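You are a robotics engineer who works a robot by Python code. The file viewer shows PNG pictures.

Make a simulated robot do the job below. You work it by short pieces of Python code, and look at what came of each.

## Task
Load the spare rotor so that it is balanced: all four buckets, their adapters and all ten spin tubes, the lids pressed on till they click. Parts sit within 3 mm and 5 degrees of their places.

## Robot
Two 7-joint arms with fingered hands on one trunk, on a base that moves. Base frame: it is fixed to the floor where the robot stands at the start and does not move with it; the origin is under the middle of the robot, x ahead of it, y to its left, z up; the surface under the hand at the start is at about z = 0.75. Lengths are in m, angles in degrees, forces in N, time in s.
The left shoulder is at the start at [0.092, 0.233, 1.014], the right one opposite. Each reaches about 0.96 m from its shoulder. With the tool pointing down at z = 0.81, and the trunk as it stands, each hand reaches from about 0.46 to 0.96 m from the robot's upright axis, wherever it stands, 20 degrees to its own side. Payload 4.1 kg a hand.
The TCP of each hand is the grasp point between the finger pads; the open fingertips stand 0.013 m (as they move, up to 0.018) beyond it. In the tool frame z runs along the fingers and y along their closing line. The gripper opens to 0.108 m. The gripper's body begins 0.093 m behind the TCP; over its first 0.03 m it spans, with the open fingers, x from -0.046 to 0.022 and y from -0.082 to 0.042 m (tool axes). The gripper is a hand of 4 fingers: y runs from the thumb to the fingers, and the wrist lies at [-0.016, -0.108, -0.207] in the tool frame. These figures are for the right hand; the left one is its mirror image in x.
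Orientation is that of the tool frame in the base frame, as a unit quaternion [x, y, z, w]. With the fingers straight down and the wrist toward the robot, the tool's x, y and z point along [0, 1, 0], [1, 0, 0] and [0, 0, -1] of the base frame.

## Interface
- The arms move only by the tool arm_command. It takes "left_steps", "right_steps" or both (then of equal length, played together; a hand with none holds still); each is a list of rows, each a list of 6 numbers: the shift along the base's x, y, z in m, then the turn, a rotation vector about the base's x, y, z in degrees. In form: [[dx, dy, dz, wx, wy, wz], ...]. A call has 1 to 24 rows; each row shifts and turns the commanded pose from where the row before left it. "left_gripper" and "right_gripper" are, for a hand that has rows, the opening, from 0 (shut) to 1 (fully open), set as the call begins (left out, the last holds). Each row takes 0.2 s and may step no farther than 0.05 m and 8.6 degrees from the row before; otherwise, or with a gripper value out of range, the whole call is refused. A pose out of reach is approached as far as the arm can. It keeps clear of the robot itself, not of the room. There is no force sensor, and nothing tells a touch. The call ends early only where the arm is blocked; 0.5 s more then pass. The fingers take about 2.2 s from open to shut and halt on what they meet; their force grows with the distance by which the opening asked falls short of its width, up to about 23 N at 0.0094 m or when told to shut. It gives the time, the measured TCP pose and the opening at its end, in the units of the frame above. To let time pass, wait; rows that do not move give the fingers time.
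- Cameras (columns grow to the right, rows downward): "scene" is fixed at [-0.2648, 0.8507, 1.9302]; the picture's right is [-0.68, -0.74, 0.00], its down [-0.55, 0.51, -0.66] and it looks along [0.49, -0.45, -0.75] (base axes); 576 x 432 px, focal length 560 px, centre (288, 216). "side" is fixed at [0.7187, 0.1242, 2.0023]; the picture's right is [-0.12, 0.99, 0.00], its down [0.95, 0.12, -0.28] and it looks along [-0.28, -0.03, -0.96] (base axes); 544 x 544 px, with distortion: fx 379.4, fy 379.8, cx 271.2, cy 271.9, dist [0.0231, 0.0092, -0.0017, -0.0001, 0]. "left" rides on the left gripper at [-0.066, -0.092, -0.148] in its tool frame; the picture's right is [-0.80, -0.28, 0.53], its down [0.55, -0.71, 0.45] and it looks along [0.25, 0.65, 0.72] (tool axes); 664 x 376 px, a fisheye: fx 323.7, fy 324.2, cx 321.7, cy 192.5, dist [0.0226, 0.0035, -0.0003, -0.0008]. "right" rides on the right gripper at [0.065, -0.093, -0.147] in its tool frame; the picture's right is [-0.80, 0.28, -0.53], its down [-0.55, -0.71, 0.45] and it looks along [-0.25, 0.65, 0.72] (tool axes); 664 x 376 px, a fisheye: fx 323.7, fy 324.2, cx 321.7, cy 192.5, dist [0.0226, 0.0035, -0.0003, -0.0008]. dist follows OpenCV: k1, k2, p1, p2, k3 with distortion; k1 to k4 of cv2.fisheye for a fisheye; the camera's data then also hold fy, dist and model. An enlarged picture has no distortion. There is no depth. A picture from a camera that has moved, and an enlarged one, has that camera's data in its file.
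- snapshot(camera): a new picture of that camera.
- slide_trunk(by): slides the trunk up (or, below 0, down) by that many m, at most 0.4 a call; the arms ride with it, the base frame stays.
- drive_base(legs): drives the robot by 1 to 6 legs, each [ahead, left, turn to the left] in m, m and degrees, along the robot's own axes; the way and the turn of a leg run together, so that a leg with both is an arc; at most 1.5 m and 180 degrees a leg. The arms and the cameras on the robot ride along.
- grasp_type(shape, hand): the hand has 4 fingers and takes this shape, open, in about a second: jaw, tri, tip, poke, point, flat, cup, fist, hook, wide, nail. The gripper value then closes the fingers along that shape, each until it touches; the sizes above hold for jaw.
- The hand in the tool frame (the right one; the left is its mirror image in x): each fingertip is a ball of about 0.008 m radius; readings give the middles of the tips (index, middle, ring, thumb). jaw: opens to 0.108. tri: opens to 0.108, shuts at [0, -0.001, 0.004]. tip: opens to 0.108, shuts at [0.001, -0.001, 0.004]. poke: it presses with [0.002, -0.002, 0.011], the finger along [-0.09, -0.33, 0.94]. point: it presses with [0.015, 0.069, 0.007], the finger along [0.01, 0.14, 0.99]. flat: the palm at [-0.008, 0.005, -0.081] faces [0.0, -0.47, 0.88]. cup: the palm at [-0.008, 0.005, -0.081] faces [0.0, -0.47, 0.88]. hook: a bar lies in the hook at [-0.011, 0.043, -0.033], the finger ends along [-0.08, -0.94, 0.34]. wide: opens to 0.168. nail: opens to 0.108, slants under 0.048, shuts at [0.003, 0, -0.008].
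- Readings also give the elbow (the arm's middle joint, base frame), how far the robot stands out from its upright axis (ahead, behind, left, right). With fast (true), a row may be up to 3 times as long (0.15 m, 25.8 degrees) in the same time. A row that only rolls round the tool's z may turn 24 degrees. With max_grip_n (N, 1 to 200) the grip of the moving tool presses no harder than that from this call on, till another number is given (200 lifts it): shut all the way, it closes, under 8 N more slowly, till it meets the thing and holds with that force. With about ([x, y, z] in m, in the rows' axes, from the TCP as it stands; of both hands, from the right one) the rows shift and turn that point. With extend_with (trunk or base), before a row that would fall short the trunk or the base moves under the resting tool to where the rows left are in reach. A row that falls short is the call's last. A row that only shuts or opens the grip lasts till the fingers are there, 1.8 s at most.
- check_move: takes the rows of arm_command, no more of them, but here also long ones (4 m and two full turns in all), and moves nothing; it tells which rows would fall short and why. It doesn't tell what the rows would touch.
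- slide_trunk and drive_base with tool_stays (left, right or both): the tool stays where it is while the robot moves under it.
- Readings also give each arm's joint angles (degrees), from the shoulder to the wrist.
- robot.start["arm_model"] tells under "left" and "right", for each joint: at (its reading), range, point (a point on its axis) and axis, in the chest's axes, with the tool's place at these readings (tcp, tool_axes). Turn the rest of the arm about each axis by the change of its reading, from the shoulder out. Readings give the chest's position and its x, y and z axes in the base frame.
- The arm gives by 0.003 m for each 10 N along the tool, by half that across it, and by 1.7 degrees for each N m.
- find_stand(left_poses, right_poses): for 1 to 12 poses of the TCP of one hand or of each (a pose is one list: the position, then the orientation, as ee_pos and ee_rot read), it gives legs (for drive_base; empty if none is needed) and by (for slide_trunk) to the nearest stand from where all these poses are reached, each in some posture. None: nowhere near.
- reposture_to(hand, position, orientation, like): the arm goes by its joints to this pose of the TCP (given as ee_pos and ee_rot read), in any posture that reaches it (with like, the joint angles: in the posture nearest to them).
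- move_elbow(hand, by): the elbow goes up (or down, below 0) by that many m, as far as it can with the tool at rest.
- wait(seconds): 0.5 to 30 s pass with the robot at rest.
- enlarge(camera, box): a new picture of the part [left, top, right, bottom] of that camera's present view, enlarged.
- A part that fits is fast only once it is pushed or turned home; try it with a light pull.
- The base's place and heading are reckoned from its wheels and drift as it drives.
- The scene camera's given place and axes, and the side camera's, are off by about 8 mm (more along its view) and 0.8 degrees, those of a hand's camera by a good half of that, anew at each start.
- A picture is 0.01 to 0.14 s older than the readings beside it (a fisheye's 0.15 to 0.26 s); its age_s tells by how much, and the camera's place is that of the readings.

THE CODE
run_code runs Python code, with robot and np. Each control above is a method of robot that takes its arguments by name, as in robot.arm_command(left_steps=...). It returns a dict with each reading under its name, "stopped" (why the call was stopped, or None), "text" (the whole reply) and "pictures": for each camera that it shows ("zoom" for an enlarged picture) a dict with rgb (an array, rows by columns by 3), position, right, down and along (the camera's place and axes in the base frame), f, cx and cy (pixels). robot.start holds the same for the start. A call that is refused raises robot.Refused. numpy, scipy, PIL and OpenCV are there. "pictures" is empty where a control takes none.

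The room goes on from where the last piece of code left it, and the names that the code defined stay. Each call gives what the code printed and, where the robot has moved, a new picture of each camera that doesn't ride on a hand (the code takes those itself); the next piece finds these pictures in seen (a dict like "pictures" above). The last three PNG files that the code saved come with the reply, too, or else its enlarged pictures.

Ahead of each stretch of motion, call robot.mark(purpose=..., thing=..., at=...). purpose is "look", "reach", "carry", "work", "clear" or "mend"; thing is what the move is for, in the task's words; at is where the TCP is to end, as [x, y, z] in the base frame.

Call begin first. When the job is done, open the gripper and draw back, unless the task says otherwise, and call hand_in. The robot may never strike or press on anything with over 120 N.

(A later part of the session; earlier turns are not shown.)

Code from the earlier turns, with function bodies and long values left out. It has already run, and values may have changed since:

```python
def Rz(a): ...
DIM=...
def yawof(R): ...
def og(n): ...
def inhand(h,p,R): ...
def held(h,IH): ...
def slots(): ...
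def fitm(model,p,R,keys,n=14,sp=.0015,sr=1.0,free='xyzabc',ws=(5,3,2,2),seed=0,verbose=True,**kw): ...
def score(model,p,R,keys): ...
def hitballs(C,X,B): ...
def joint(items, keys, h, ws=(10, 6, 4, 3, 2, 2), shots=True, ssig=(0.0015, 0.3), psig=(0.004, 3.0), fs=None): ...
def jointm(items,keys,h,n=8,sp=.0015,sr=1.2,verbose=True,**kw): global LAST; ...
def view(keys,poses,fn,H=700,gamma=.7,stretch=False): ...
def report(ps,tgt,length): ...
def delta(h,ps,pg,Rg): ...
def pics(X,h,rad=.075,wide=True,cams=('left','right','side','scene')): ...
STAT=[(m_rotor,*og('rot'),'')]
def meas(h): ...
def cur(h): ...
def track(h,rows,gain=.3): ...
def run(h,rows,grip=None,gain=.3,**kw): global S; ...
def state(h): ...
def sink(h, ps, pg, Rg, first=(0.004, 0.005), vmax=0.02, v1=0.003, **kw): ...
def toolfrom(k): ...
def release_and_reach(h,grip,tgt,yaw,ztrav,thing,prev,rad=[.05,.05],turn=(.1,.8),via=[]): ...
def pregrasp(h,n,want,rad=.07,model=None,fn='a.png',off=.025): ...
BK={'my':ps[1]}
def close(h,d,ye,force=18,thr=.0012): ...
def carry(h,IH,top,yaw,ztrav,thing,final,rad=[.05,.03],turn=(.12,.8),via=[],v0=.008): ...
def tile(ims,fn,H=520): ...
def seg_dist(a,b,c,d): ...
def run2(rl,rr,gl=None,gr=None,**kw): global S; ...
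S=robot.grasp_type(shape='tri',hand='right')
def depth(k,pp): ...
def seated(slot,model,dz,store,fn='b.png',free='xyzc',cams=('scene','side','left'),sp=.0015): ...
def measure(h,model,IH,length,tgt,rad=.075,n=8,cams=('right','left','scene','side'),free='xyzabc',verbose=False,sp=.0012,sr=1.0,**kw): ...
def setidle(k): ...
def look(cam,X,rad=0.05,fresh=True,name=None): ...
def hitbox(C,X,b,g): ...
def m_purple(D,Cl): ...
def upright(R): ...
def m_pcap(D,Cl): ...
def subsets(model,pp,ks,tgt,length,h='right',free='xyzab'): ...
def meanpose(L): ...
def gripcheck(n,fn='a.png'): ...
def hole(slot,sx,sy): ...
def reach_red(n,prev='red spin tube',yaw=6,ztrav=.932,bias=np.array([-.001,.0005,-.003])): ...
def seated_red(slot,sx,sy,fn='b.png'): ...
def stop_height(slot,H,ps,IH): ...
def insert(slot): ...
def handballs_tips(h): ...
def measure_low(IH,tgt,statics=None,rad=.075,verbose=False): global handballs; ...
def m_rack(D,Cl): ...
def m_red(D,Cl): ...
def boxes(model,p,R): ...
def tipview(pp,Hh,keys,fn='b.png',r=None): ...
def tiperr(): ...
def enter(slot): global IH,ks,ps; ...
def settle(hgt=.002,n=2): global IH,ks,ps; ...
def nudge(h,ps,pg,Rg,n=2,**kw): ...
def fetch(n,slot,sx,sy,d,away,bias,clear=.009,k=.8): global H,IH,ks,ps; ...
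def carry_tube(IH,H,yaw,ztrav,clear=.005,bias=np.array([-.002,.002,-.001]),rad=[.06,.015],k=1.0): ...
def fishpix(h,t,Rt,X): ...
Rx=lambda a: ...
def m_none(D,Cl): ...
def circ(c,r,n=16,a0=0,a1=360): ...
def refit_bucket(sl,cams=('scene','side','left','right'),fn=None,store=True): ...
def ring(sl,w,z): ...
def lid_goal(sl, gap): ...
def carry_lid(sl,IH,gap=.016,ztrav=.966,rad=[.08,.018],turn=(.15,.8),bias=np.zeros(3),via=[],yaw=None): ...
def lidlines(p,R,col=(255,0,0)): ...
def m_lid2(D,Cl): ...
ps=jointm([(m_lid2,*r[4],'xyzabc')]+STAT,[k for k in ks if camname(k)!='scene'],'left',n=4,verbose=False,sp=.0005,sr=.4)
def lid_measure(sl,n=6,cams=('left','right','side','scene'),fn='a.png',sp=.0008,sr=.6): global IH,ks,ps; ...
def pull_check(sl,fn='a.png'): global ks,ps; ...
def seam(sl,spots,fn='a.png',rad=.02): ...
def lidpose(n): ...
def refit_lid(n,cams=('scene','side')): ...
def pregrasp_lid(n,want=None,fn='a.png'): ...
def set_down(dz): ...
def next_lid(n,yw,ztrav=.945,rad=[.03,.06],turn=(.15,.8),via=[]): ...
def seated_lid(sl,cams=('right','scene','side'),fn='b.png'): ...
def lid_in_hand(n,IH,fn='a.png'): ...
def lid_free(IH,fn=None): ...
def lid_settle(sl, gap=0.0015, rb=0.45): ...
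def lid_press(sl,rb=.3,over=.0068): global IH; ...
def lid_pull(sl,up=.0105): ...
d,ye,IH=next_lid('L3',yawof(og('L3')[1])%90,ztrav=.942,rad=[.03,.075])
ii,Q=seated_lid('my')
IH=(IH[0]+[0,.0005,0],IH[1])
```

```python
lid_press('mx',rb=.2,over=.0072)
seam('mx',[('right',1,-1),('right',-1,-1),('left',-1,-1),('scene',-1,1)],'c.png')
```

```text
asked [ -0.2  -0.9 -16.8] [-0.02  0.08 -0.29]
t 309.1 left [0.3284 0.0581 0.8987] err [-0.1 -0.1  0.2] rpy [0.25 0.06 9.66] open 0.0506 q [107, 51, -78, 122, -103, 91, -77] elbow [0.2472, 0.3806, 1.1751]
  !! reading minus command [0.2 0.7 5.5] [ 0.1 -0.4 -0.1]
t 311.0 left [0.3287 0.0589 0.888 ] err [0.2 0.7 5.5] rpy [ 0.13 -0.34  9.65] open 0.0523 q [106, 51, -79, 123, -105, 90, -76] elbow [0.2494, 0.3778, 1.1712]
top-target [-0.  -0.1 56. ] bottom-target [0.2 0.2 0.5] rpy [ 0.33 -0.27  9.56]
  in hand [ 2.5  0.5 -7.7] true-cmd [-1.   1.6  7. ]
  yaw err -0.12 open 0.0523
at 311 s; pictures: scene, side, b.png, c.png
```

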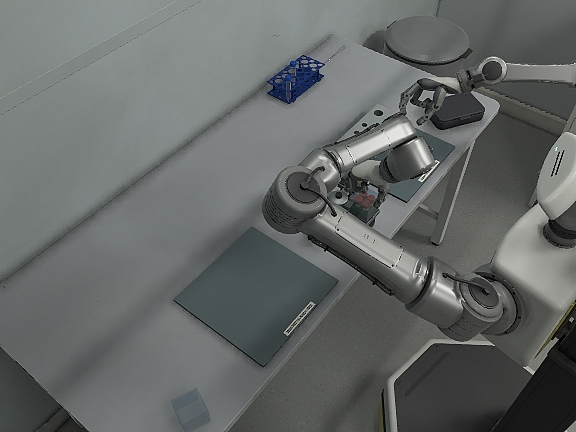

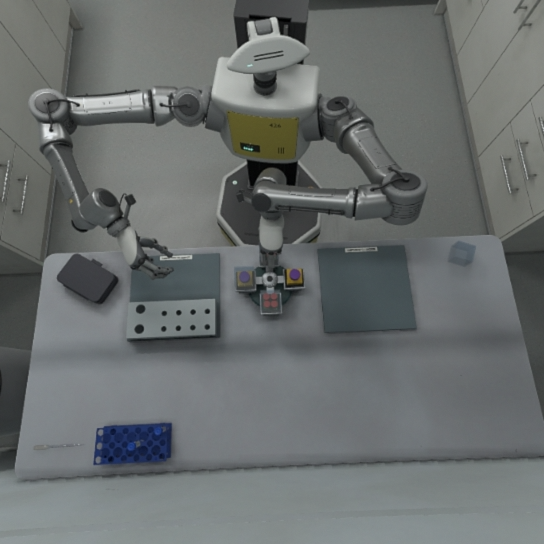

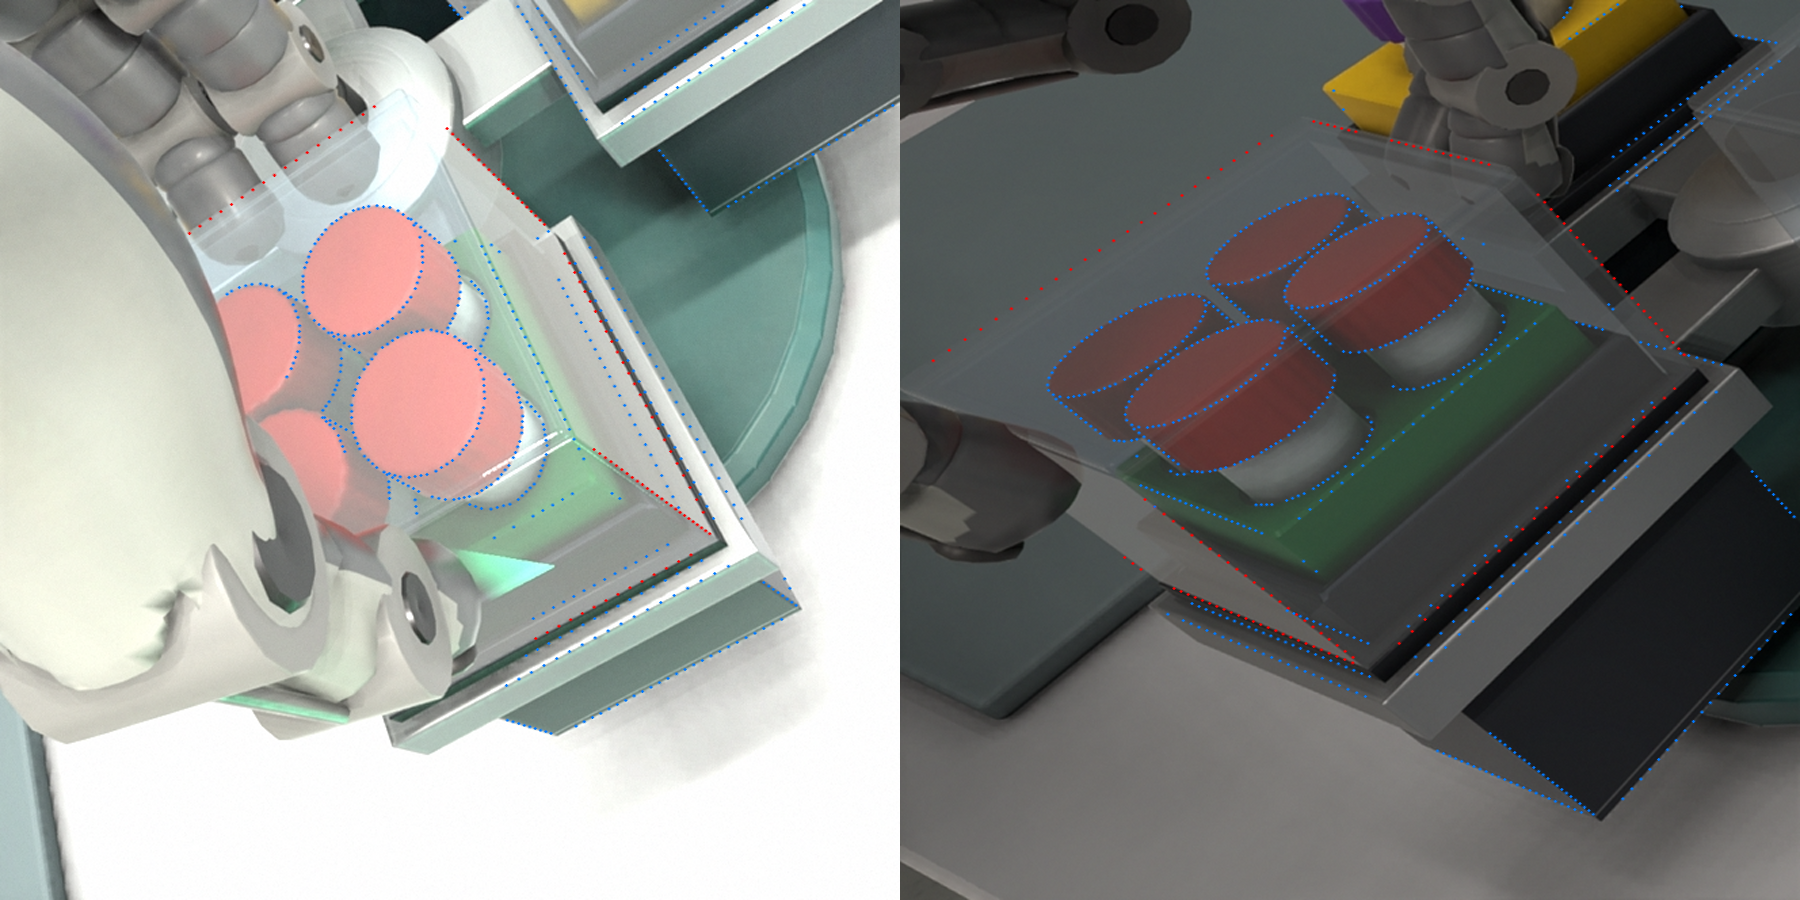

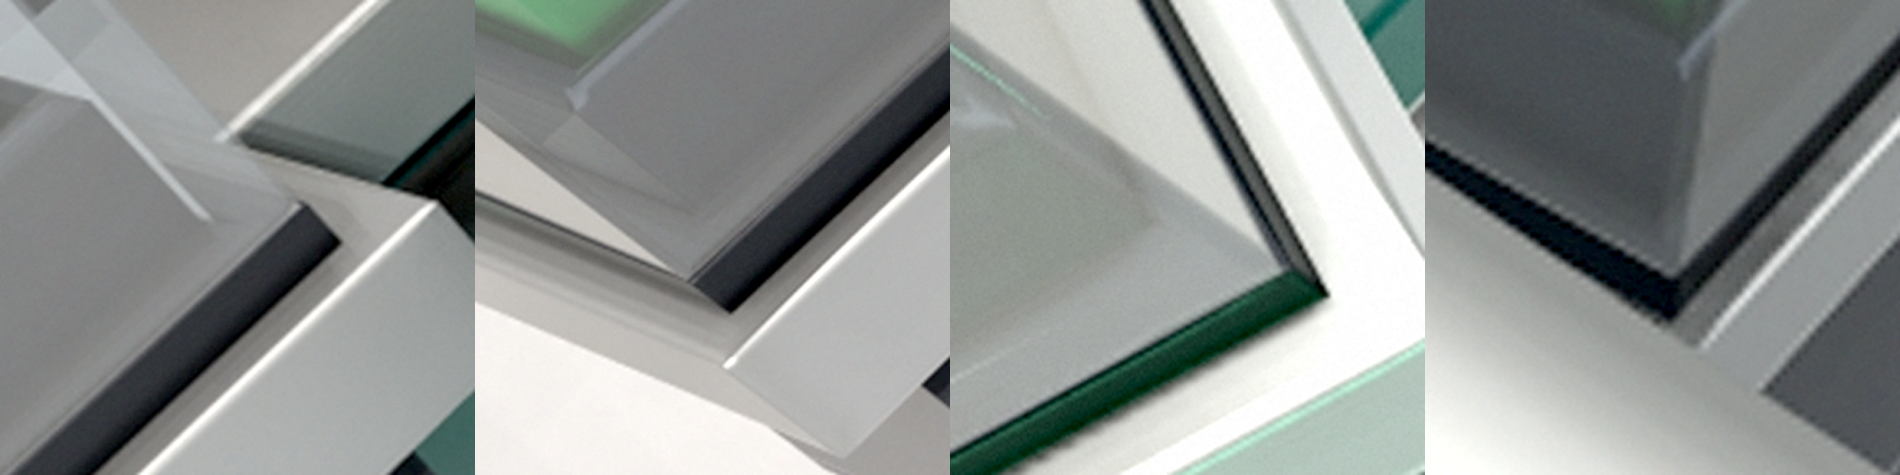

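```python
lid_pull('mx',.0108)
seam('mx',[('right',1,-1),('right',-1,-1),('left',-1,-1),('scene',-1,1)],'c.png')
```

```text
t 312.5 left [0.3289 0.0584 0.8925] err [ 0.4  0.2 -0.8] rpy [ 0.31 -0.19  9.65] open 0.0513 q [107, 51, -79, 123, -104, 91, -76] elbow [0.2517, 0.3814, 1.175]
scores [0.599, 0.558] lid edge over the flange at rest: 2.2 mm rpy [ 0.77 -0.71  9.36]
   m_bucket [0.5 0.6 0.2]
   m_green [ 0.4 -1.2  1.6]
   m_cap [-0.3 -1.2  1.6]
   m_cap [-0.5 -1.2  1.7]
   m_cap [-0.4 -1.2  1.4]
   m_cap [-0.2 -1.3  1.7]
at 312 s; pictures: scene, side, a.png, c.png
```

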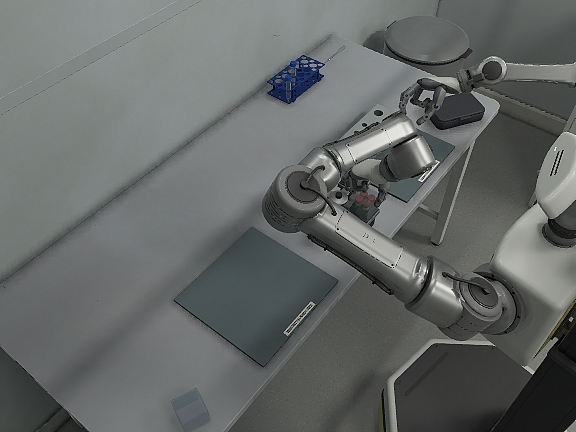

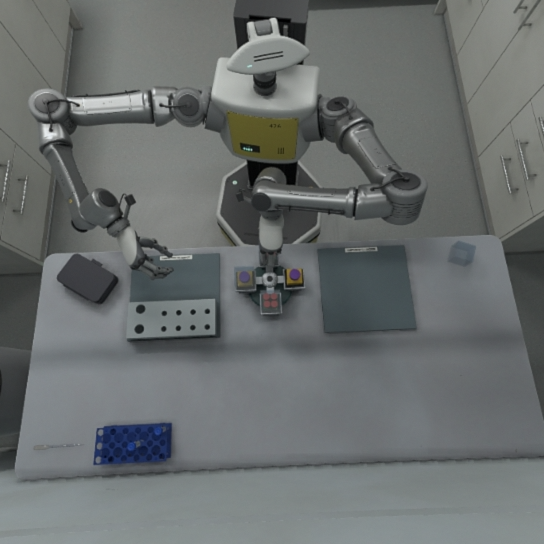

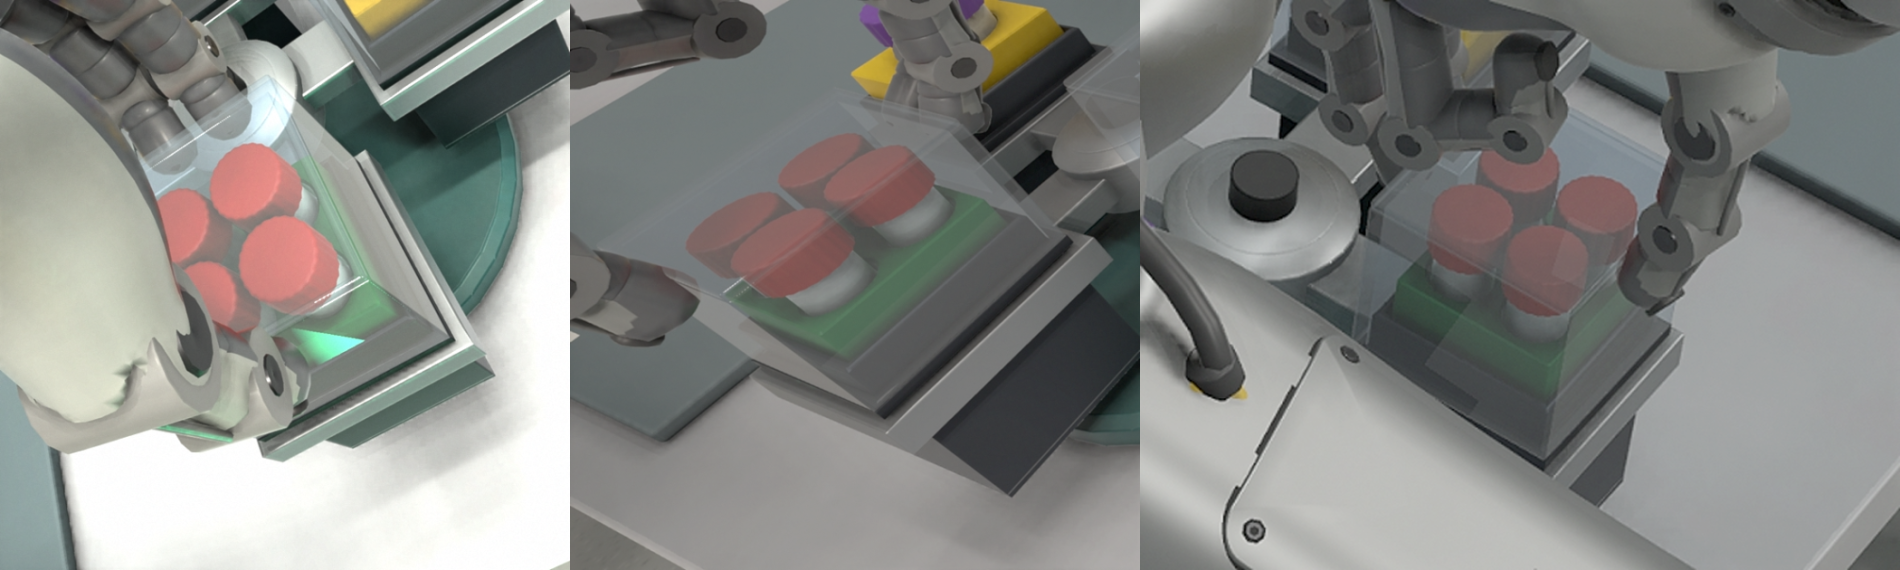

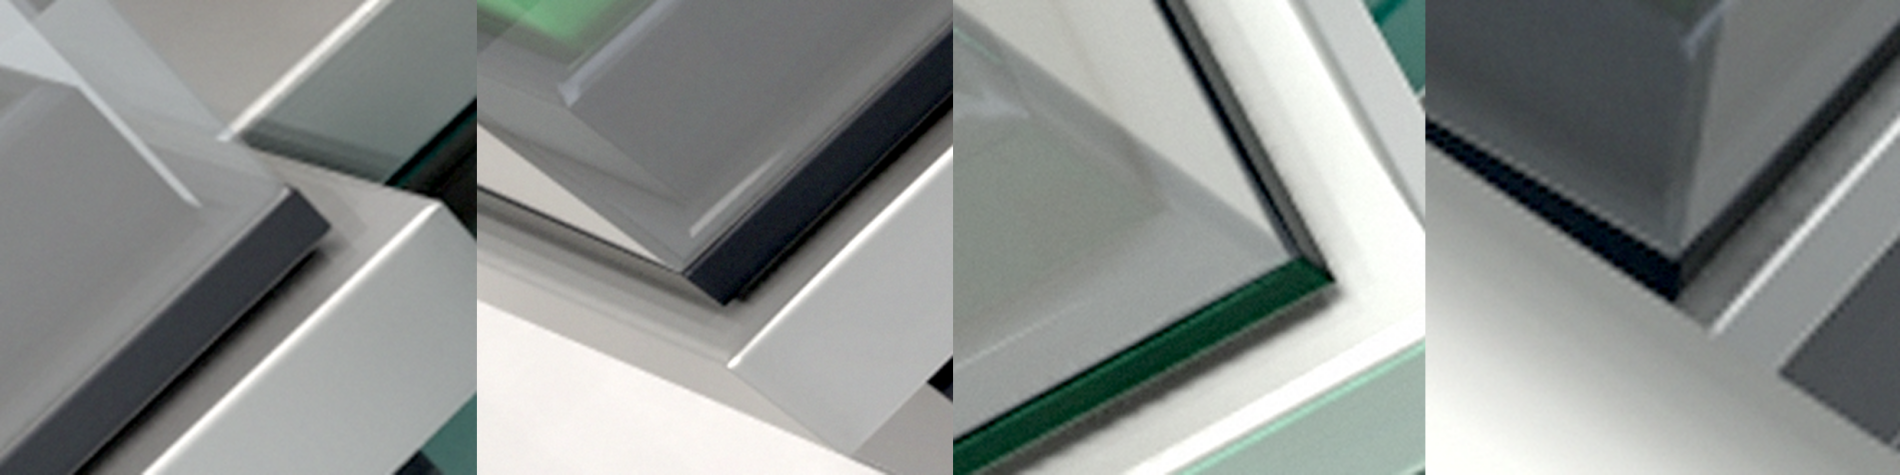

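```python
set_down(.0034)
d,ye,IH=next_lid('L4',yawof(og('L4')[1])%90,ztrav=.942,rad=[.03,.075]); print(d,ye)
ii,Q=seated_lid('mx')
for j,q in zip(ii,Q[1:]): STAT[j]=(STAT[j][0],q[0],q[1],'')
refit_bucket('py',cams=('scene','side','right'))
```

```text
t 313.4 left [0.328  0.0591 0.8918] err [-0.5  0.9  1.9] rpy [ 0.32 -0.03  9.66] open 0.0508 q [106, 51, -79, 123, -104, 91, -76] elbow [0.2486, 0.3815, 1.1706]
  !! reading minus command [ 2.4  0.9 -1.7] [-0.2  0.1 -0.2]
t 320.5 left [0.2247 0.6997 0.7989] err [ 2.4  0.9 -1.7] rpy [ 0.09  0.24 77.48] open 0.0818 q [87, 121, -102, 104, -113, 68, -94] elbow [-0.1275, 0.5966, 1.1234]
seen-model [-1.   2.7  0. ] in tool [ 3.  -0.6 -9.3] yaw err 1.0
[-0.0009  0.0006 -0.0002] 0.9547172067420888
top-target [-0.6  0.6 56.1] bottom-target [-0.6  0.5  0.6] rpy [-0.09  0.01  9.26]
   m_bucket [0.  0.2 0. ]
   m_green [0.5 0.2 0. ]
   m_cap [-0.1  0.2 -0. ]
   m_cap [-0.2  0.2 -0. ]
   m_cap [-0.2  0.   0. ]
   m_cap [-0.1  0.2 -0. ]
py [-0.04  0.03  0.  ] 9.72 9.68 off slot [-0.6  0.3 19.1] adapter [ 0.3  0.3 10.6]
at 320 s; pictures: scene, side, a.png, b.png
```

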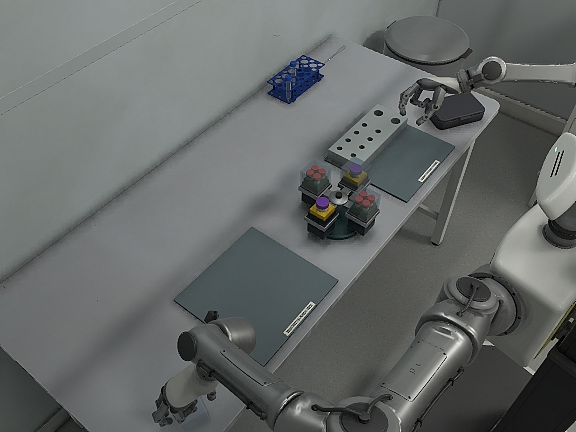

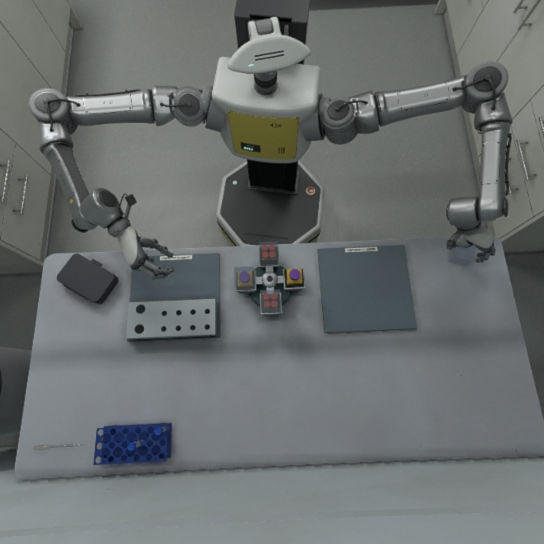

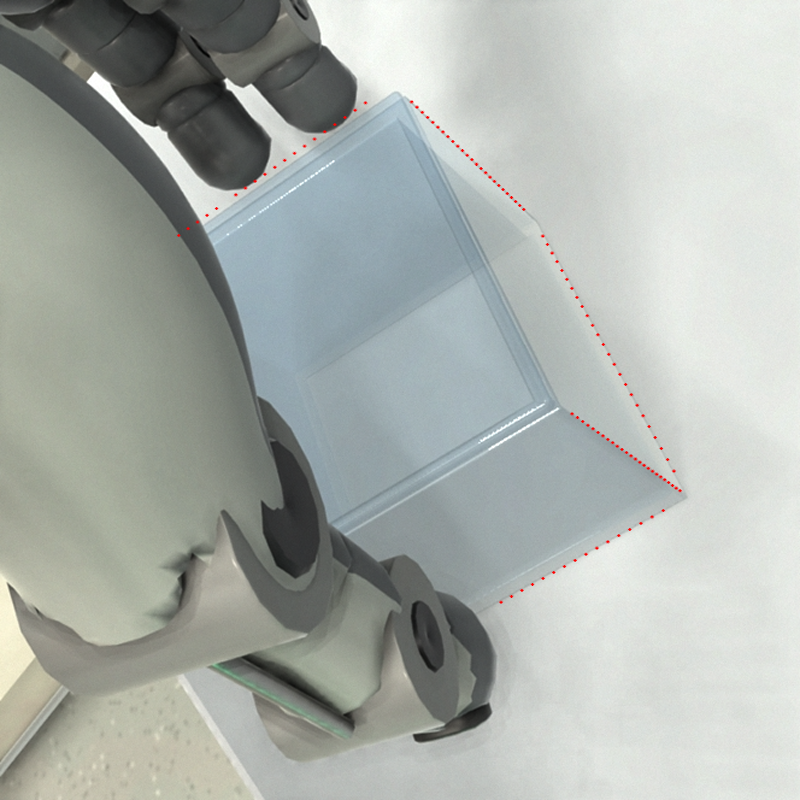

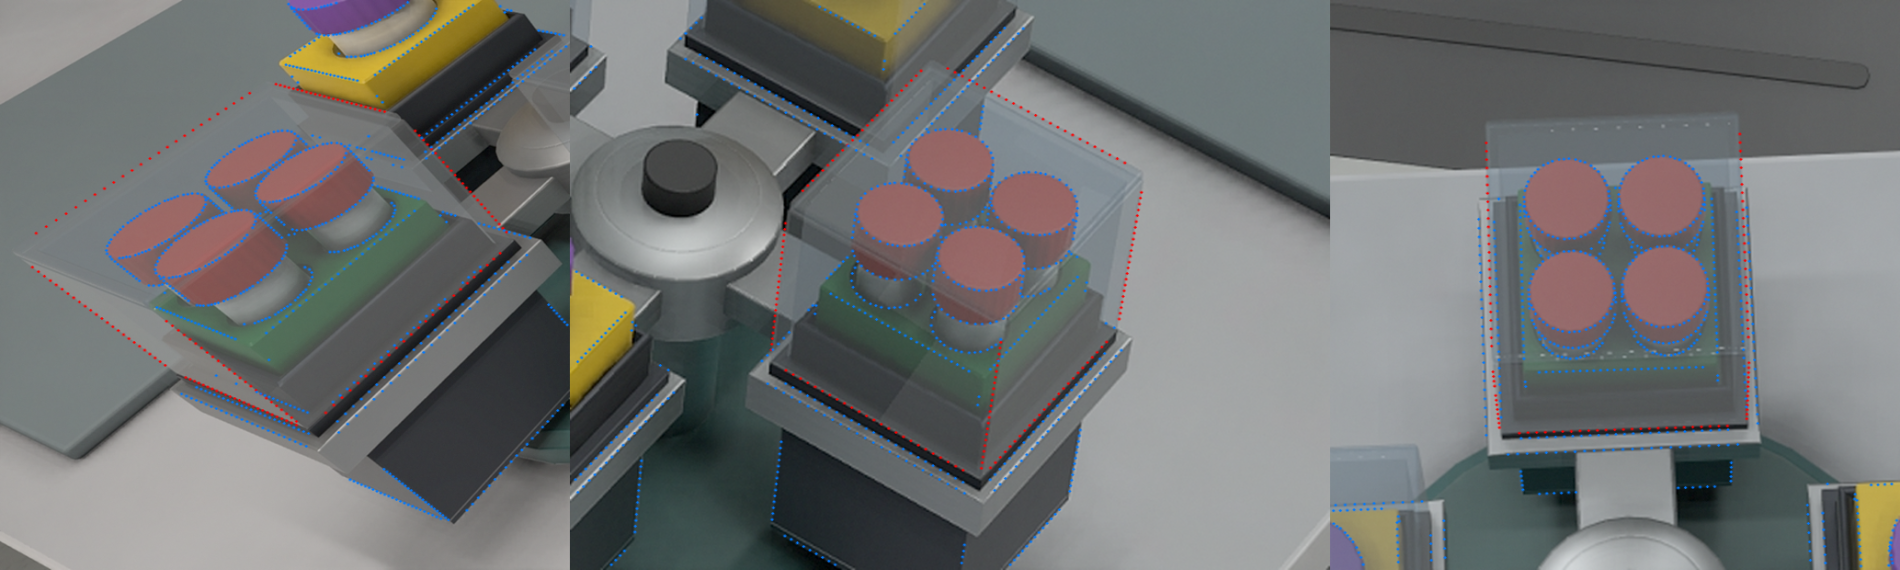

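```python
close('left',d*0,0,force=20); print(S['left_fingertips'])
IH=lid_free(IH,'c.png')
if not(.048<S['left_opening']<.062) or np.linalg.norm(IH[0]-[.0025,-.001,-.007])>.0035: raise RuntimeError('grip looks odd')
IH=(IH[0]+[0,.0008,0],IH[1])
carry_lid('py',IH,gap=.016,ztrav=.968,rad=[.11,.018],turn=(.2,.82),bias=np.array([.0008,-.001,0]))
lid_measure('py',n=9,sp=.0012,sr=1.)
```

```text
t 322.4 left [0.2245 0.6998 0.7986] err [ 1.5  0.7 -1.5] rpy [ 0.09  0.24 77.48] open 0.052 q [87, 121, -102, 104, -113, 68, -94] elbow [-0.1275, 0.5966, 1.1234]
[[-0.0089, 0.0334, 0.0042], [0.0086, 0.0328, 0.0037], [0.027, -0.0084, -0.0652], [0.0047, -0.0372, 0.0031]]
in tool [ 3.9 -0.9 -7.4] [-0.15 -0.04  0.57]
t 327.6 left [0.3894 0.1452 0.921 ] err [-2.3 -0.8  0.9] rpy [-0.16  0.01  9.33] open 0.0511 q [104, 66, -79, 117, -103, 83, -96] elbow [0.1958, 0.466, 1.165]
top-target [-3.7 -2.7 87.1] bottom-target [-3.3 -4.3 31.6] rpy [-1.63 -0.09  8.53]
  in hand [ 3.5 -1.1 -7. ] true-cmd [-2.7 -1.   1. ]
  yaw err -1.19 open 0.0511
at 328 s; pictures: scene, side, c.png, a.png, b.png
```

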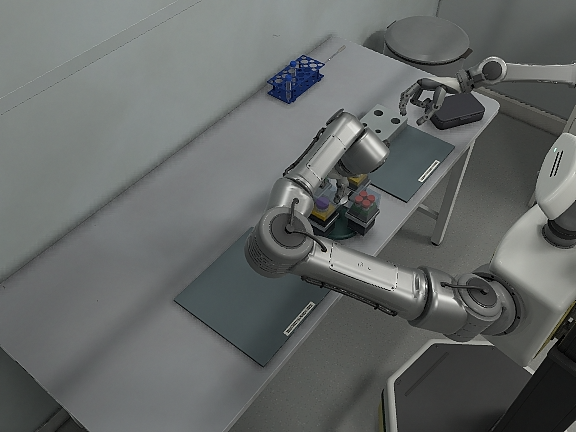

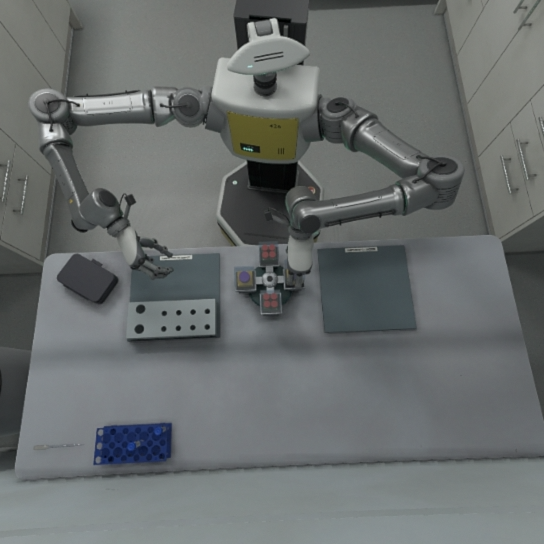

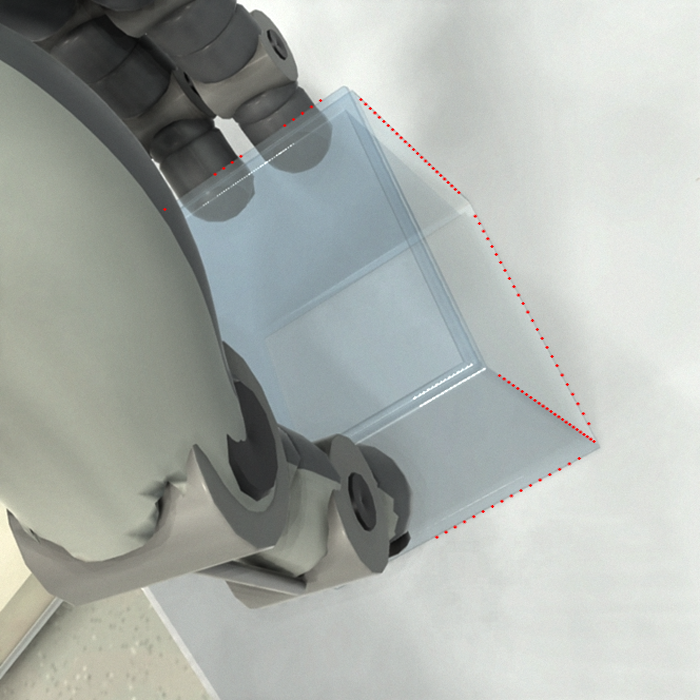

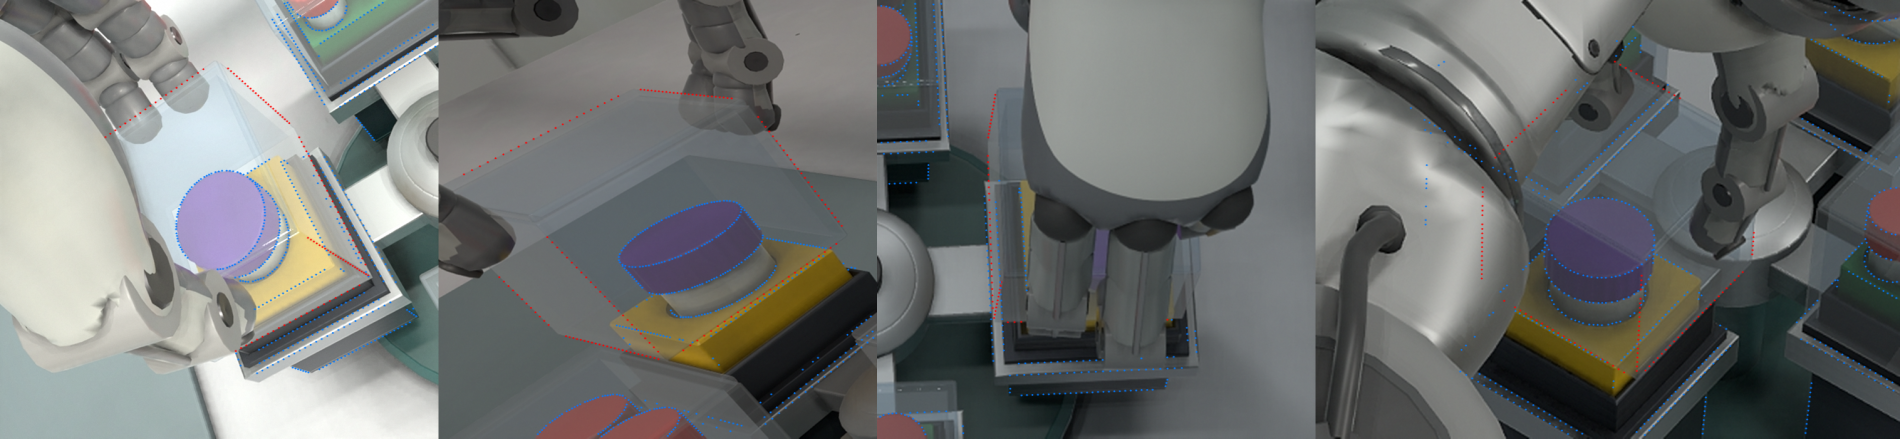

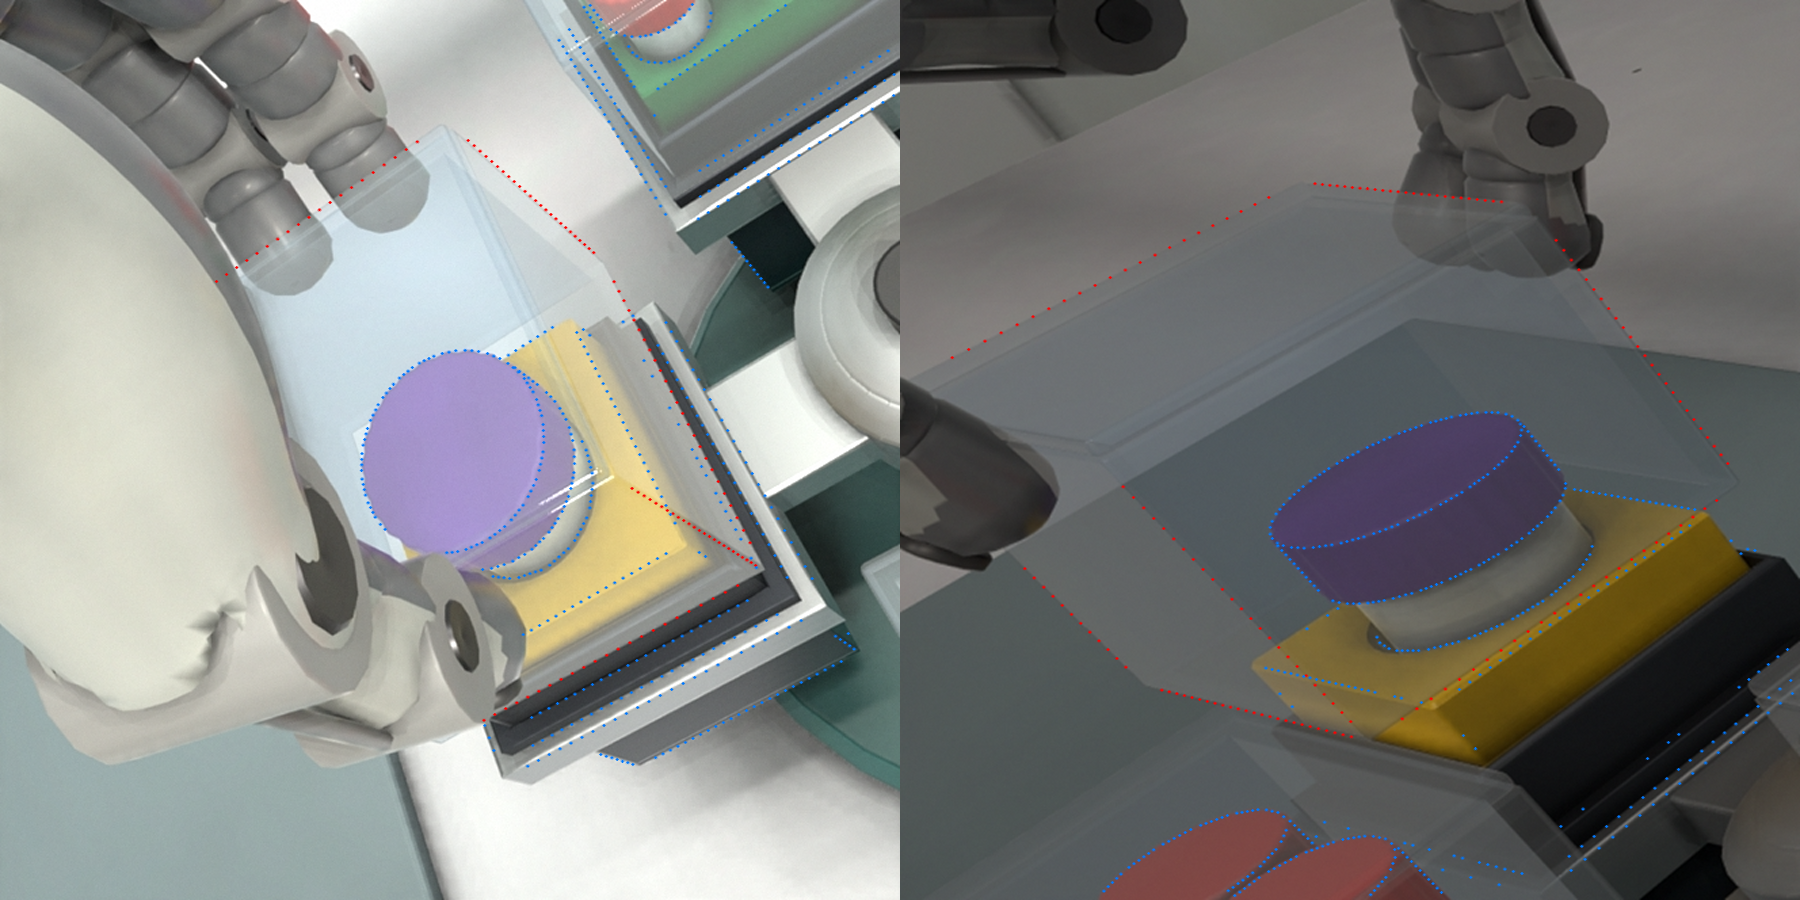

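```python
Rg=Rx(.15)@Rz(yawof(BK['py'][1])); b=lid_goal('py',.0025)-[0,0,DIM['lh']]
d,w=delta('left',ps[0],b+Rg[:,2]*DIM['lh'],Rg); print(d,w)
run('left',[[float(d[0]*f),float(d[1]*f),float(d[2]*g),*map(float,w*f)] for f,g in zip((.55,.4,.05,0),(.22,.45,.31,.02))]); state('left')
lid_measure('py',fn=None)
```

```text
[ 0.0036  0.0029 -0.0144] [1.7483 0.3474 1.1911]
t 328.9 left [0.3945 0.1497 0.9058] err [-0.1  1.  -0.2] rpy [ 1.56  0.1  10.39] open 0.0511 q [103, 64, -80, 116, -105, 84, -95] elbow [0.205, 0.46, 1.1609]
top-target [ 0.8  1.4 71.9] bottom-target [ 0.9  1.5 16.4] rpy [ 0.11 -0.06  9.7 ]
  in hand [ 3.6 -1.2 -7.1] true-cmd [-1.8  0.1 -0. ]
  yaw err -0.01 open 0.0511
at 329 s; pictures: scene, side, b.png
```

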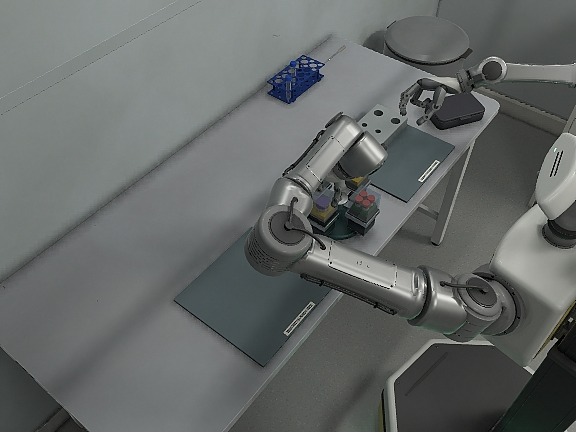

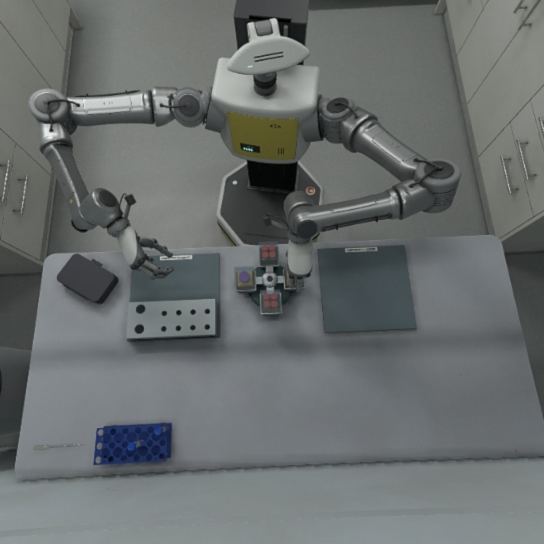

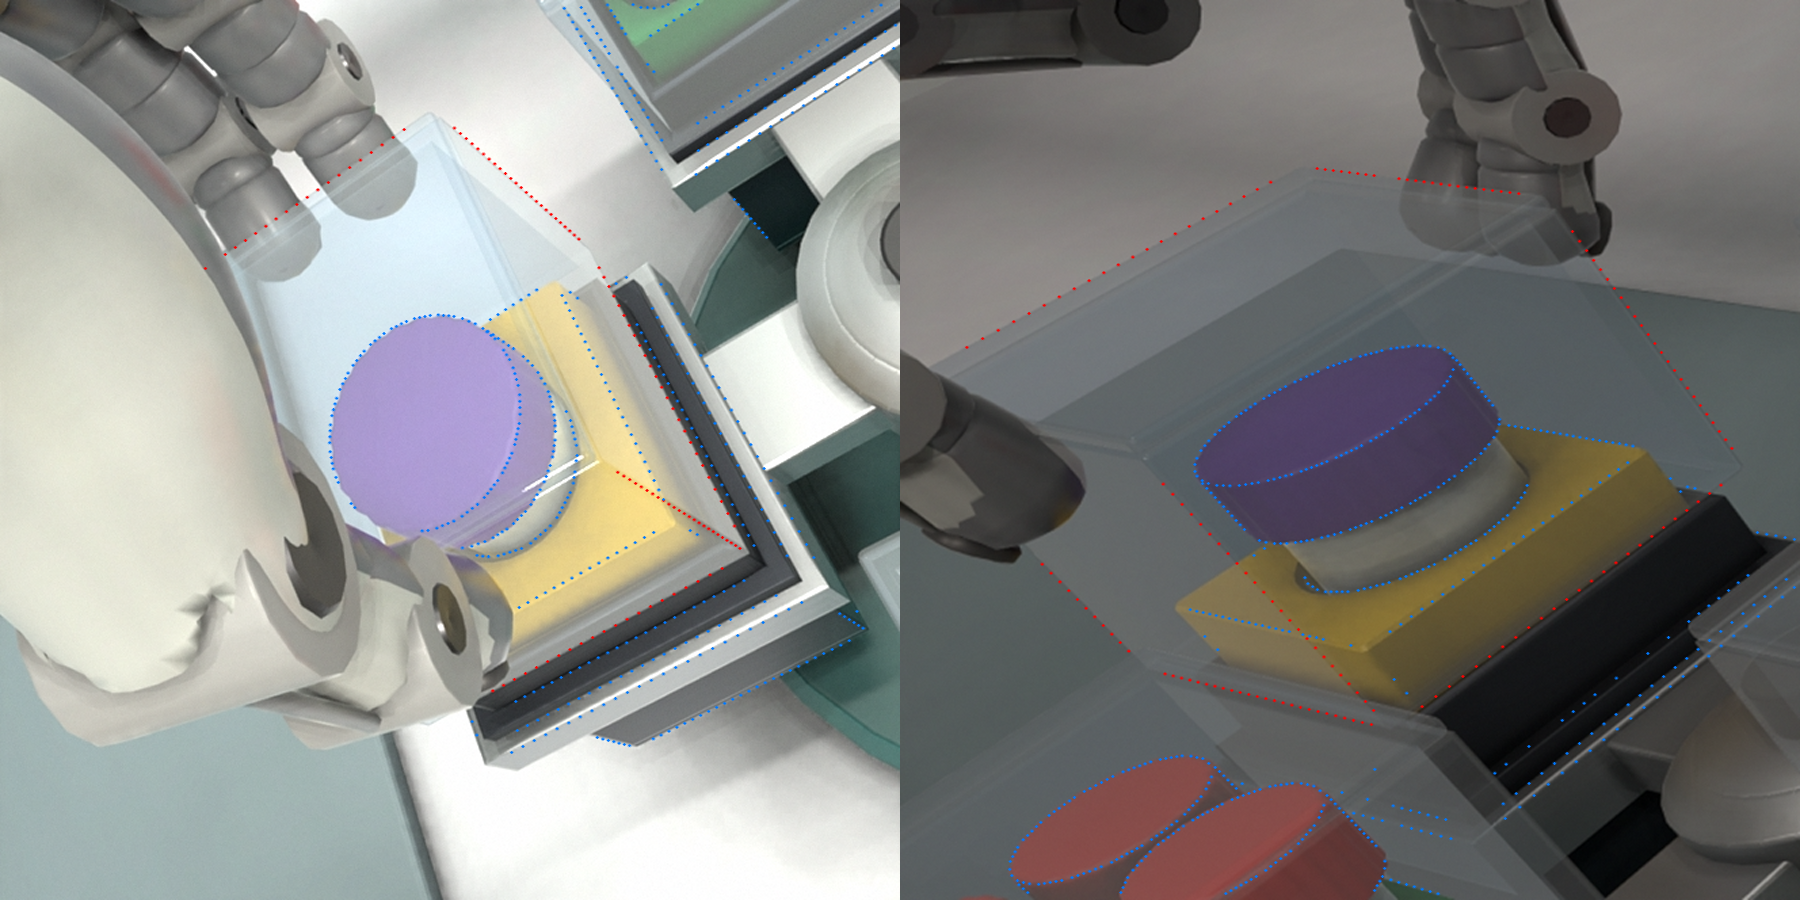

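```python
lid_press('py',rb=.15,over=.0072)
seam('py',[('right',1,-1),('left',1,-1),('left',-1,-1),('scene',-1,-1)],'c.png')
```

```text
asked [ -0.8  -1.5 -15.9] [0.04 0.04 0.01]
t 330.2 left [0.3927 0.1463 0.9   ] err [-1.2 -1.5  1.2] rpy [ 1.72  0.09 10.46] open 0.0511 q [103, 64, -80, 117, -106, 84, -94] elbow [0.2049, 0.4586, 1.1597]
  !! reading minus command [-0.5  0.5  6.9] [-0.1 -0.3 -0. ]
t 332.1 left [0.3934 0.1483 0.8897] err [-0.5  0.5  6.9] rpy [ 1.61 -0.15 10.39] open 0.051 q [102, 64, -82, 117, -107, 83, -93] elbow [0.2094, 0.4575, 1.1583]
top-target [ 0.1 -0.2 56.1] bottom-target [ 0.4 -0.1  0.6] rpy [ 0.03 -0.36  9.72]
  in hand [ 3.5 -1.4 -8.1] true-cmd [-1.7 -0.1  6.3]
  yaw err 0.01 open 0.051
at 332 s; pictures: scene, side, b.png, c.png
```

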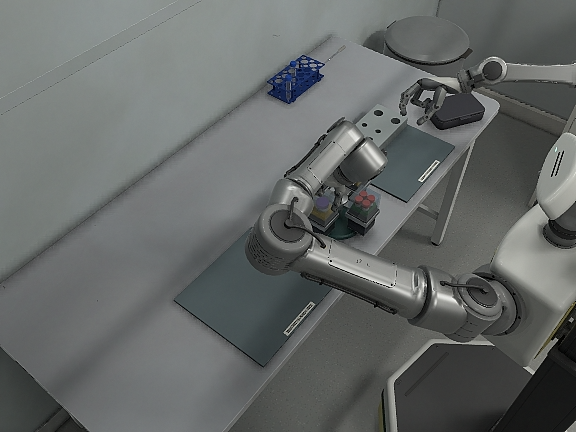

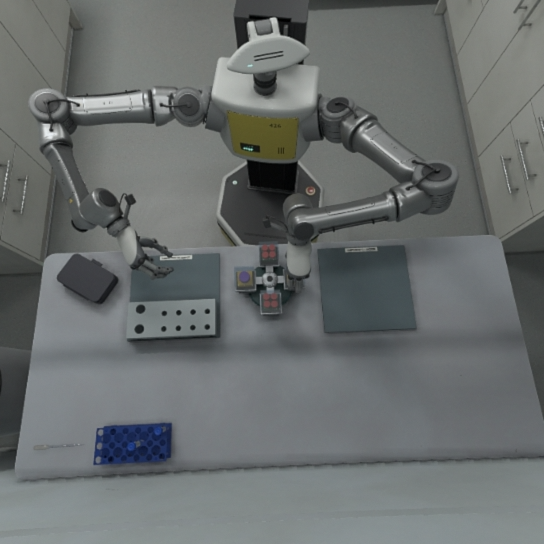

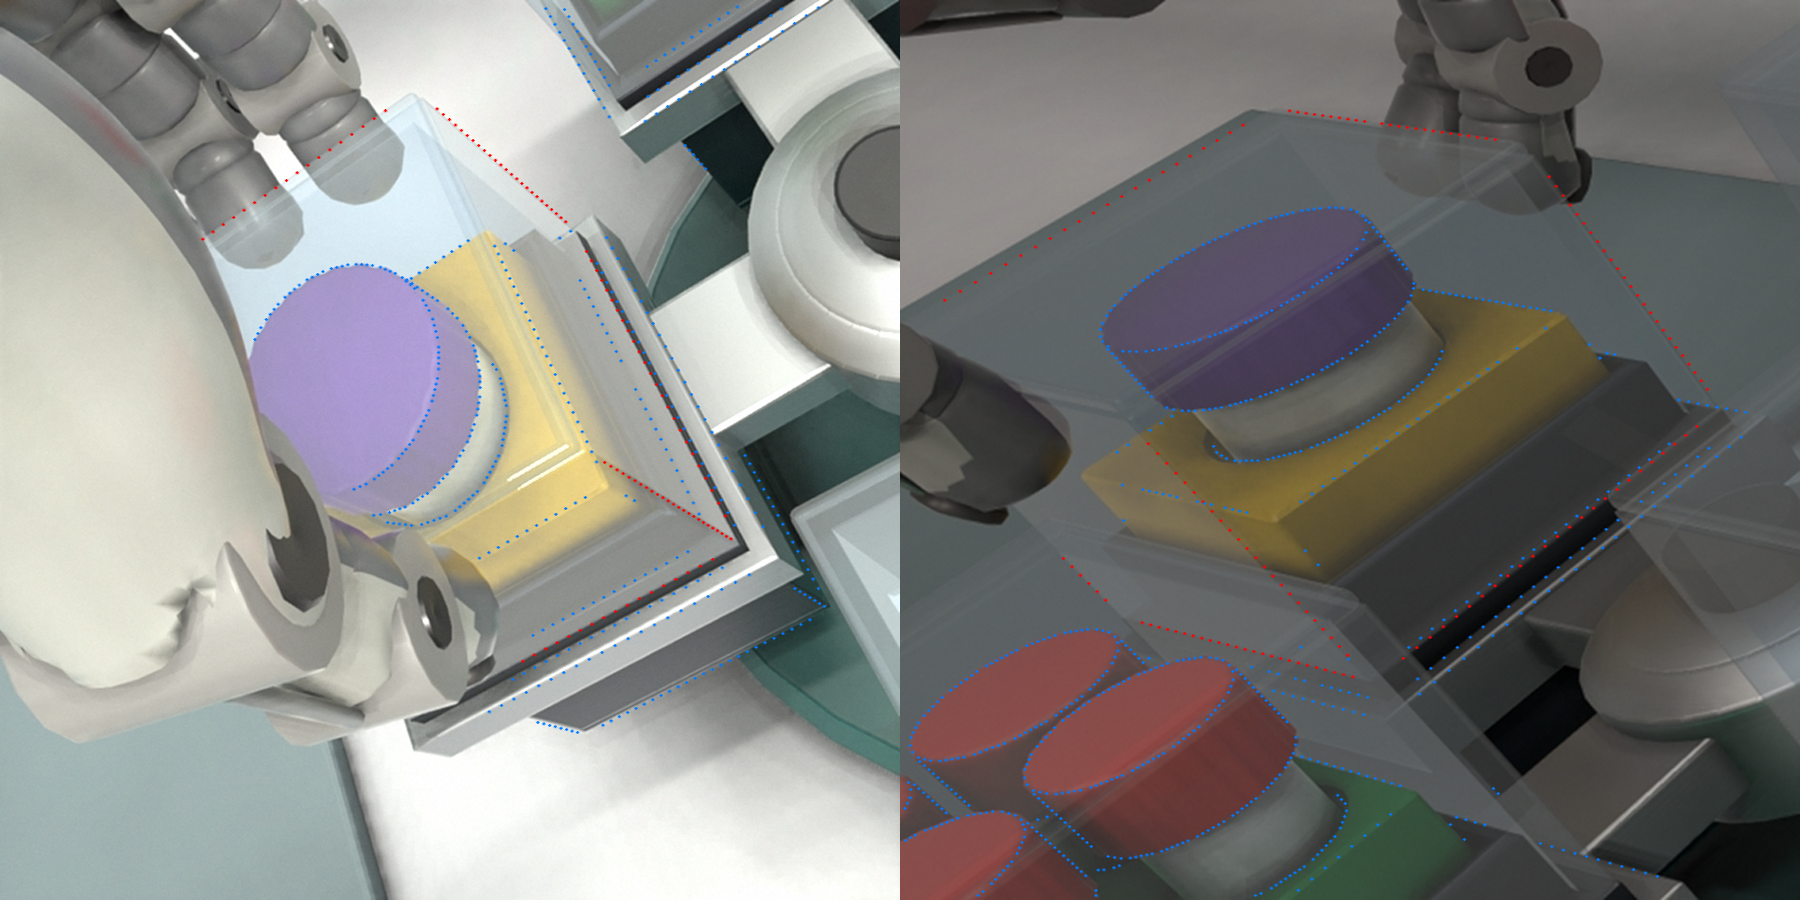

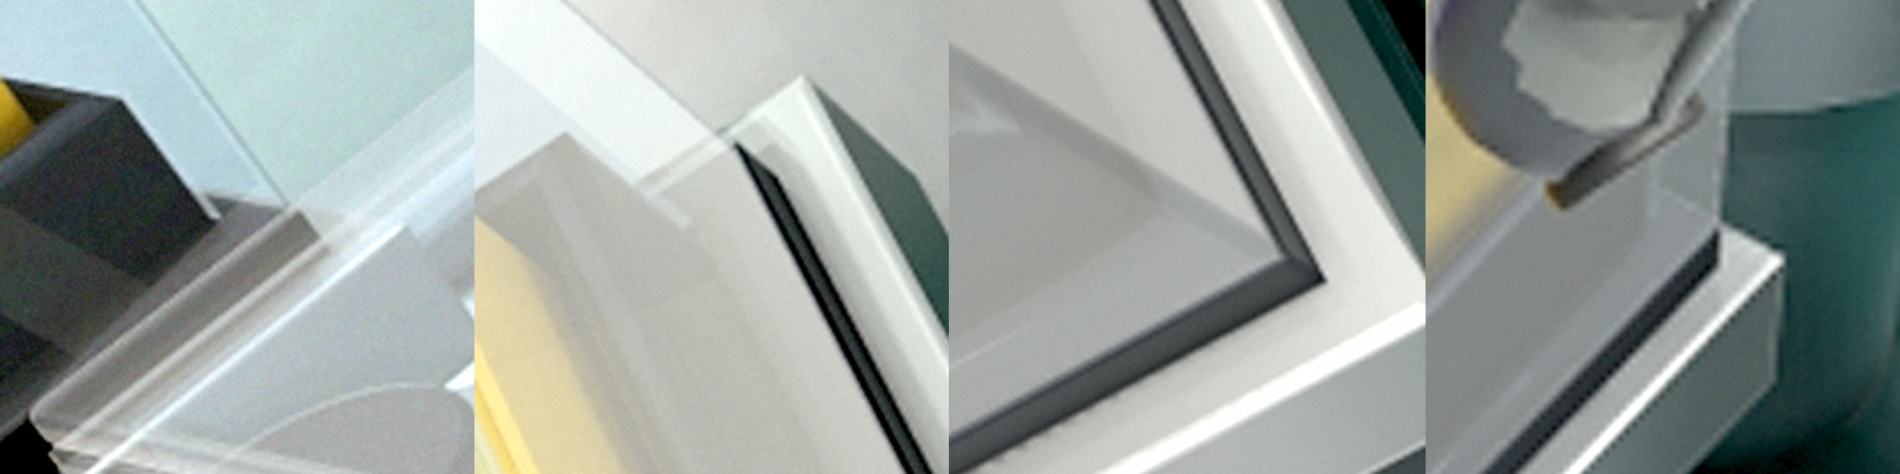

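```python
lid_pull('py',.011)
seam('py',[('right',0,-1),('left',1,-1),('left',-1,-1),('scene',-1,-1)],'c.png')
```

```text
t 333.6 left [0.393  0.1475 0.8948] err [-0.9 -0.3  1. ] rpy [ 1.8   0.16 10.3 ] open 0.0504 q [103, 64, -82, 117, -106, 83, -93] elbow [0.2045, 0.4562, 1.1596]
scores [0.559, 0.623] lid edge over the flange at rest: 4.2 mm rpy [ 0.38 -0.21  9.69]
   m_bucket [-0.2 -0.5  5.1]
   m_yellow [-0.4 -0.3  3.6]
   m_pcap [0.1 0.1 3.5]
at 334 s; pictures: scene, side, a.png, c.png
```

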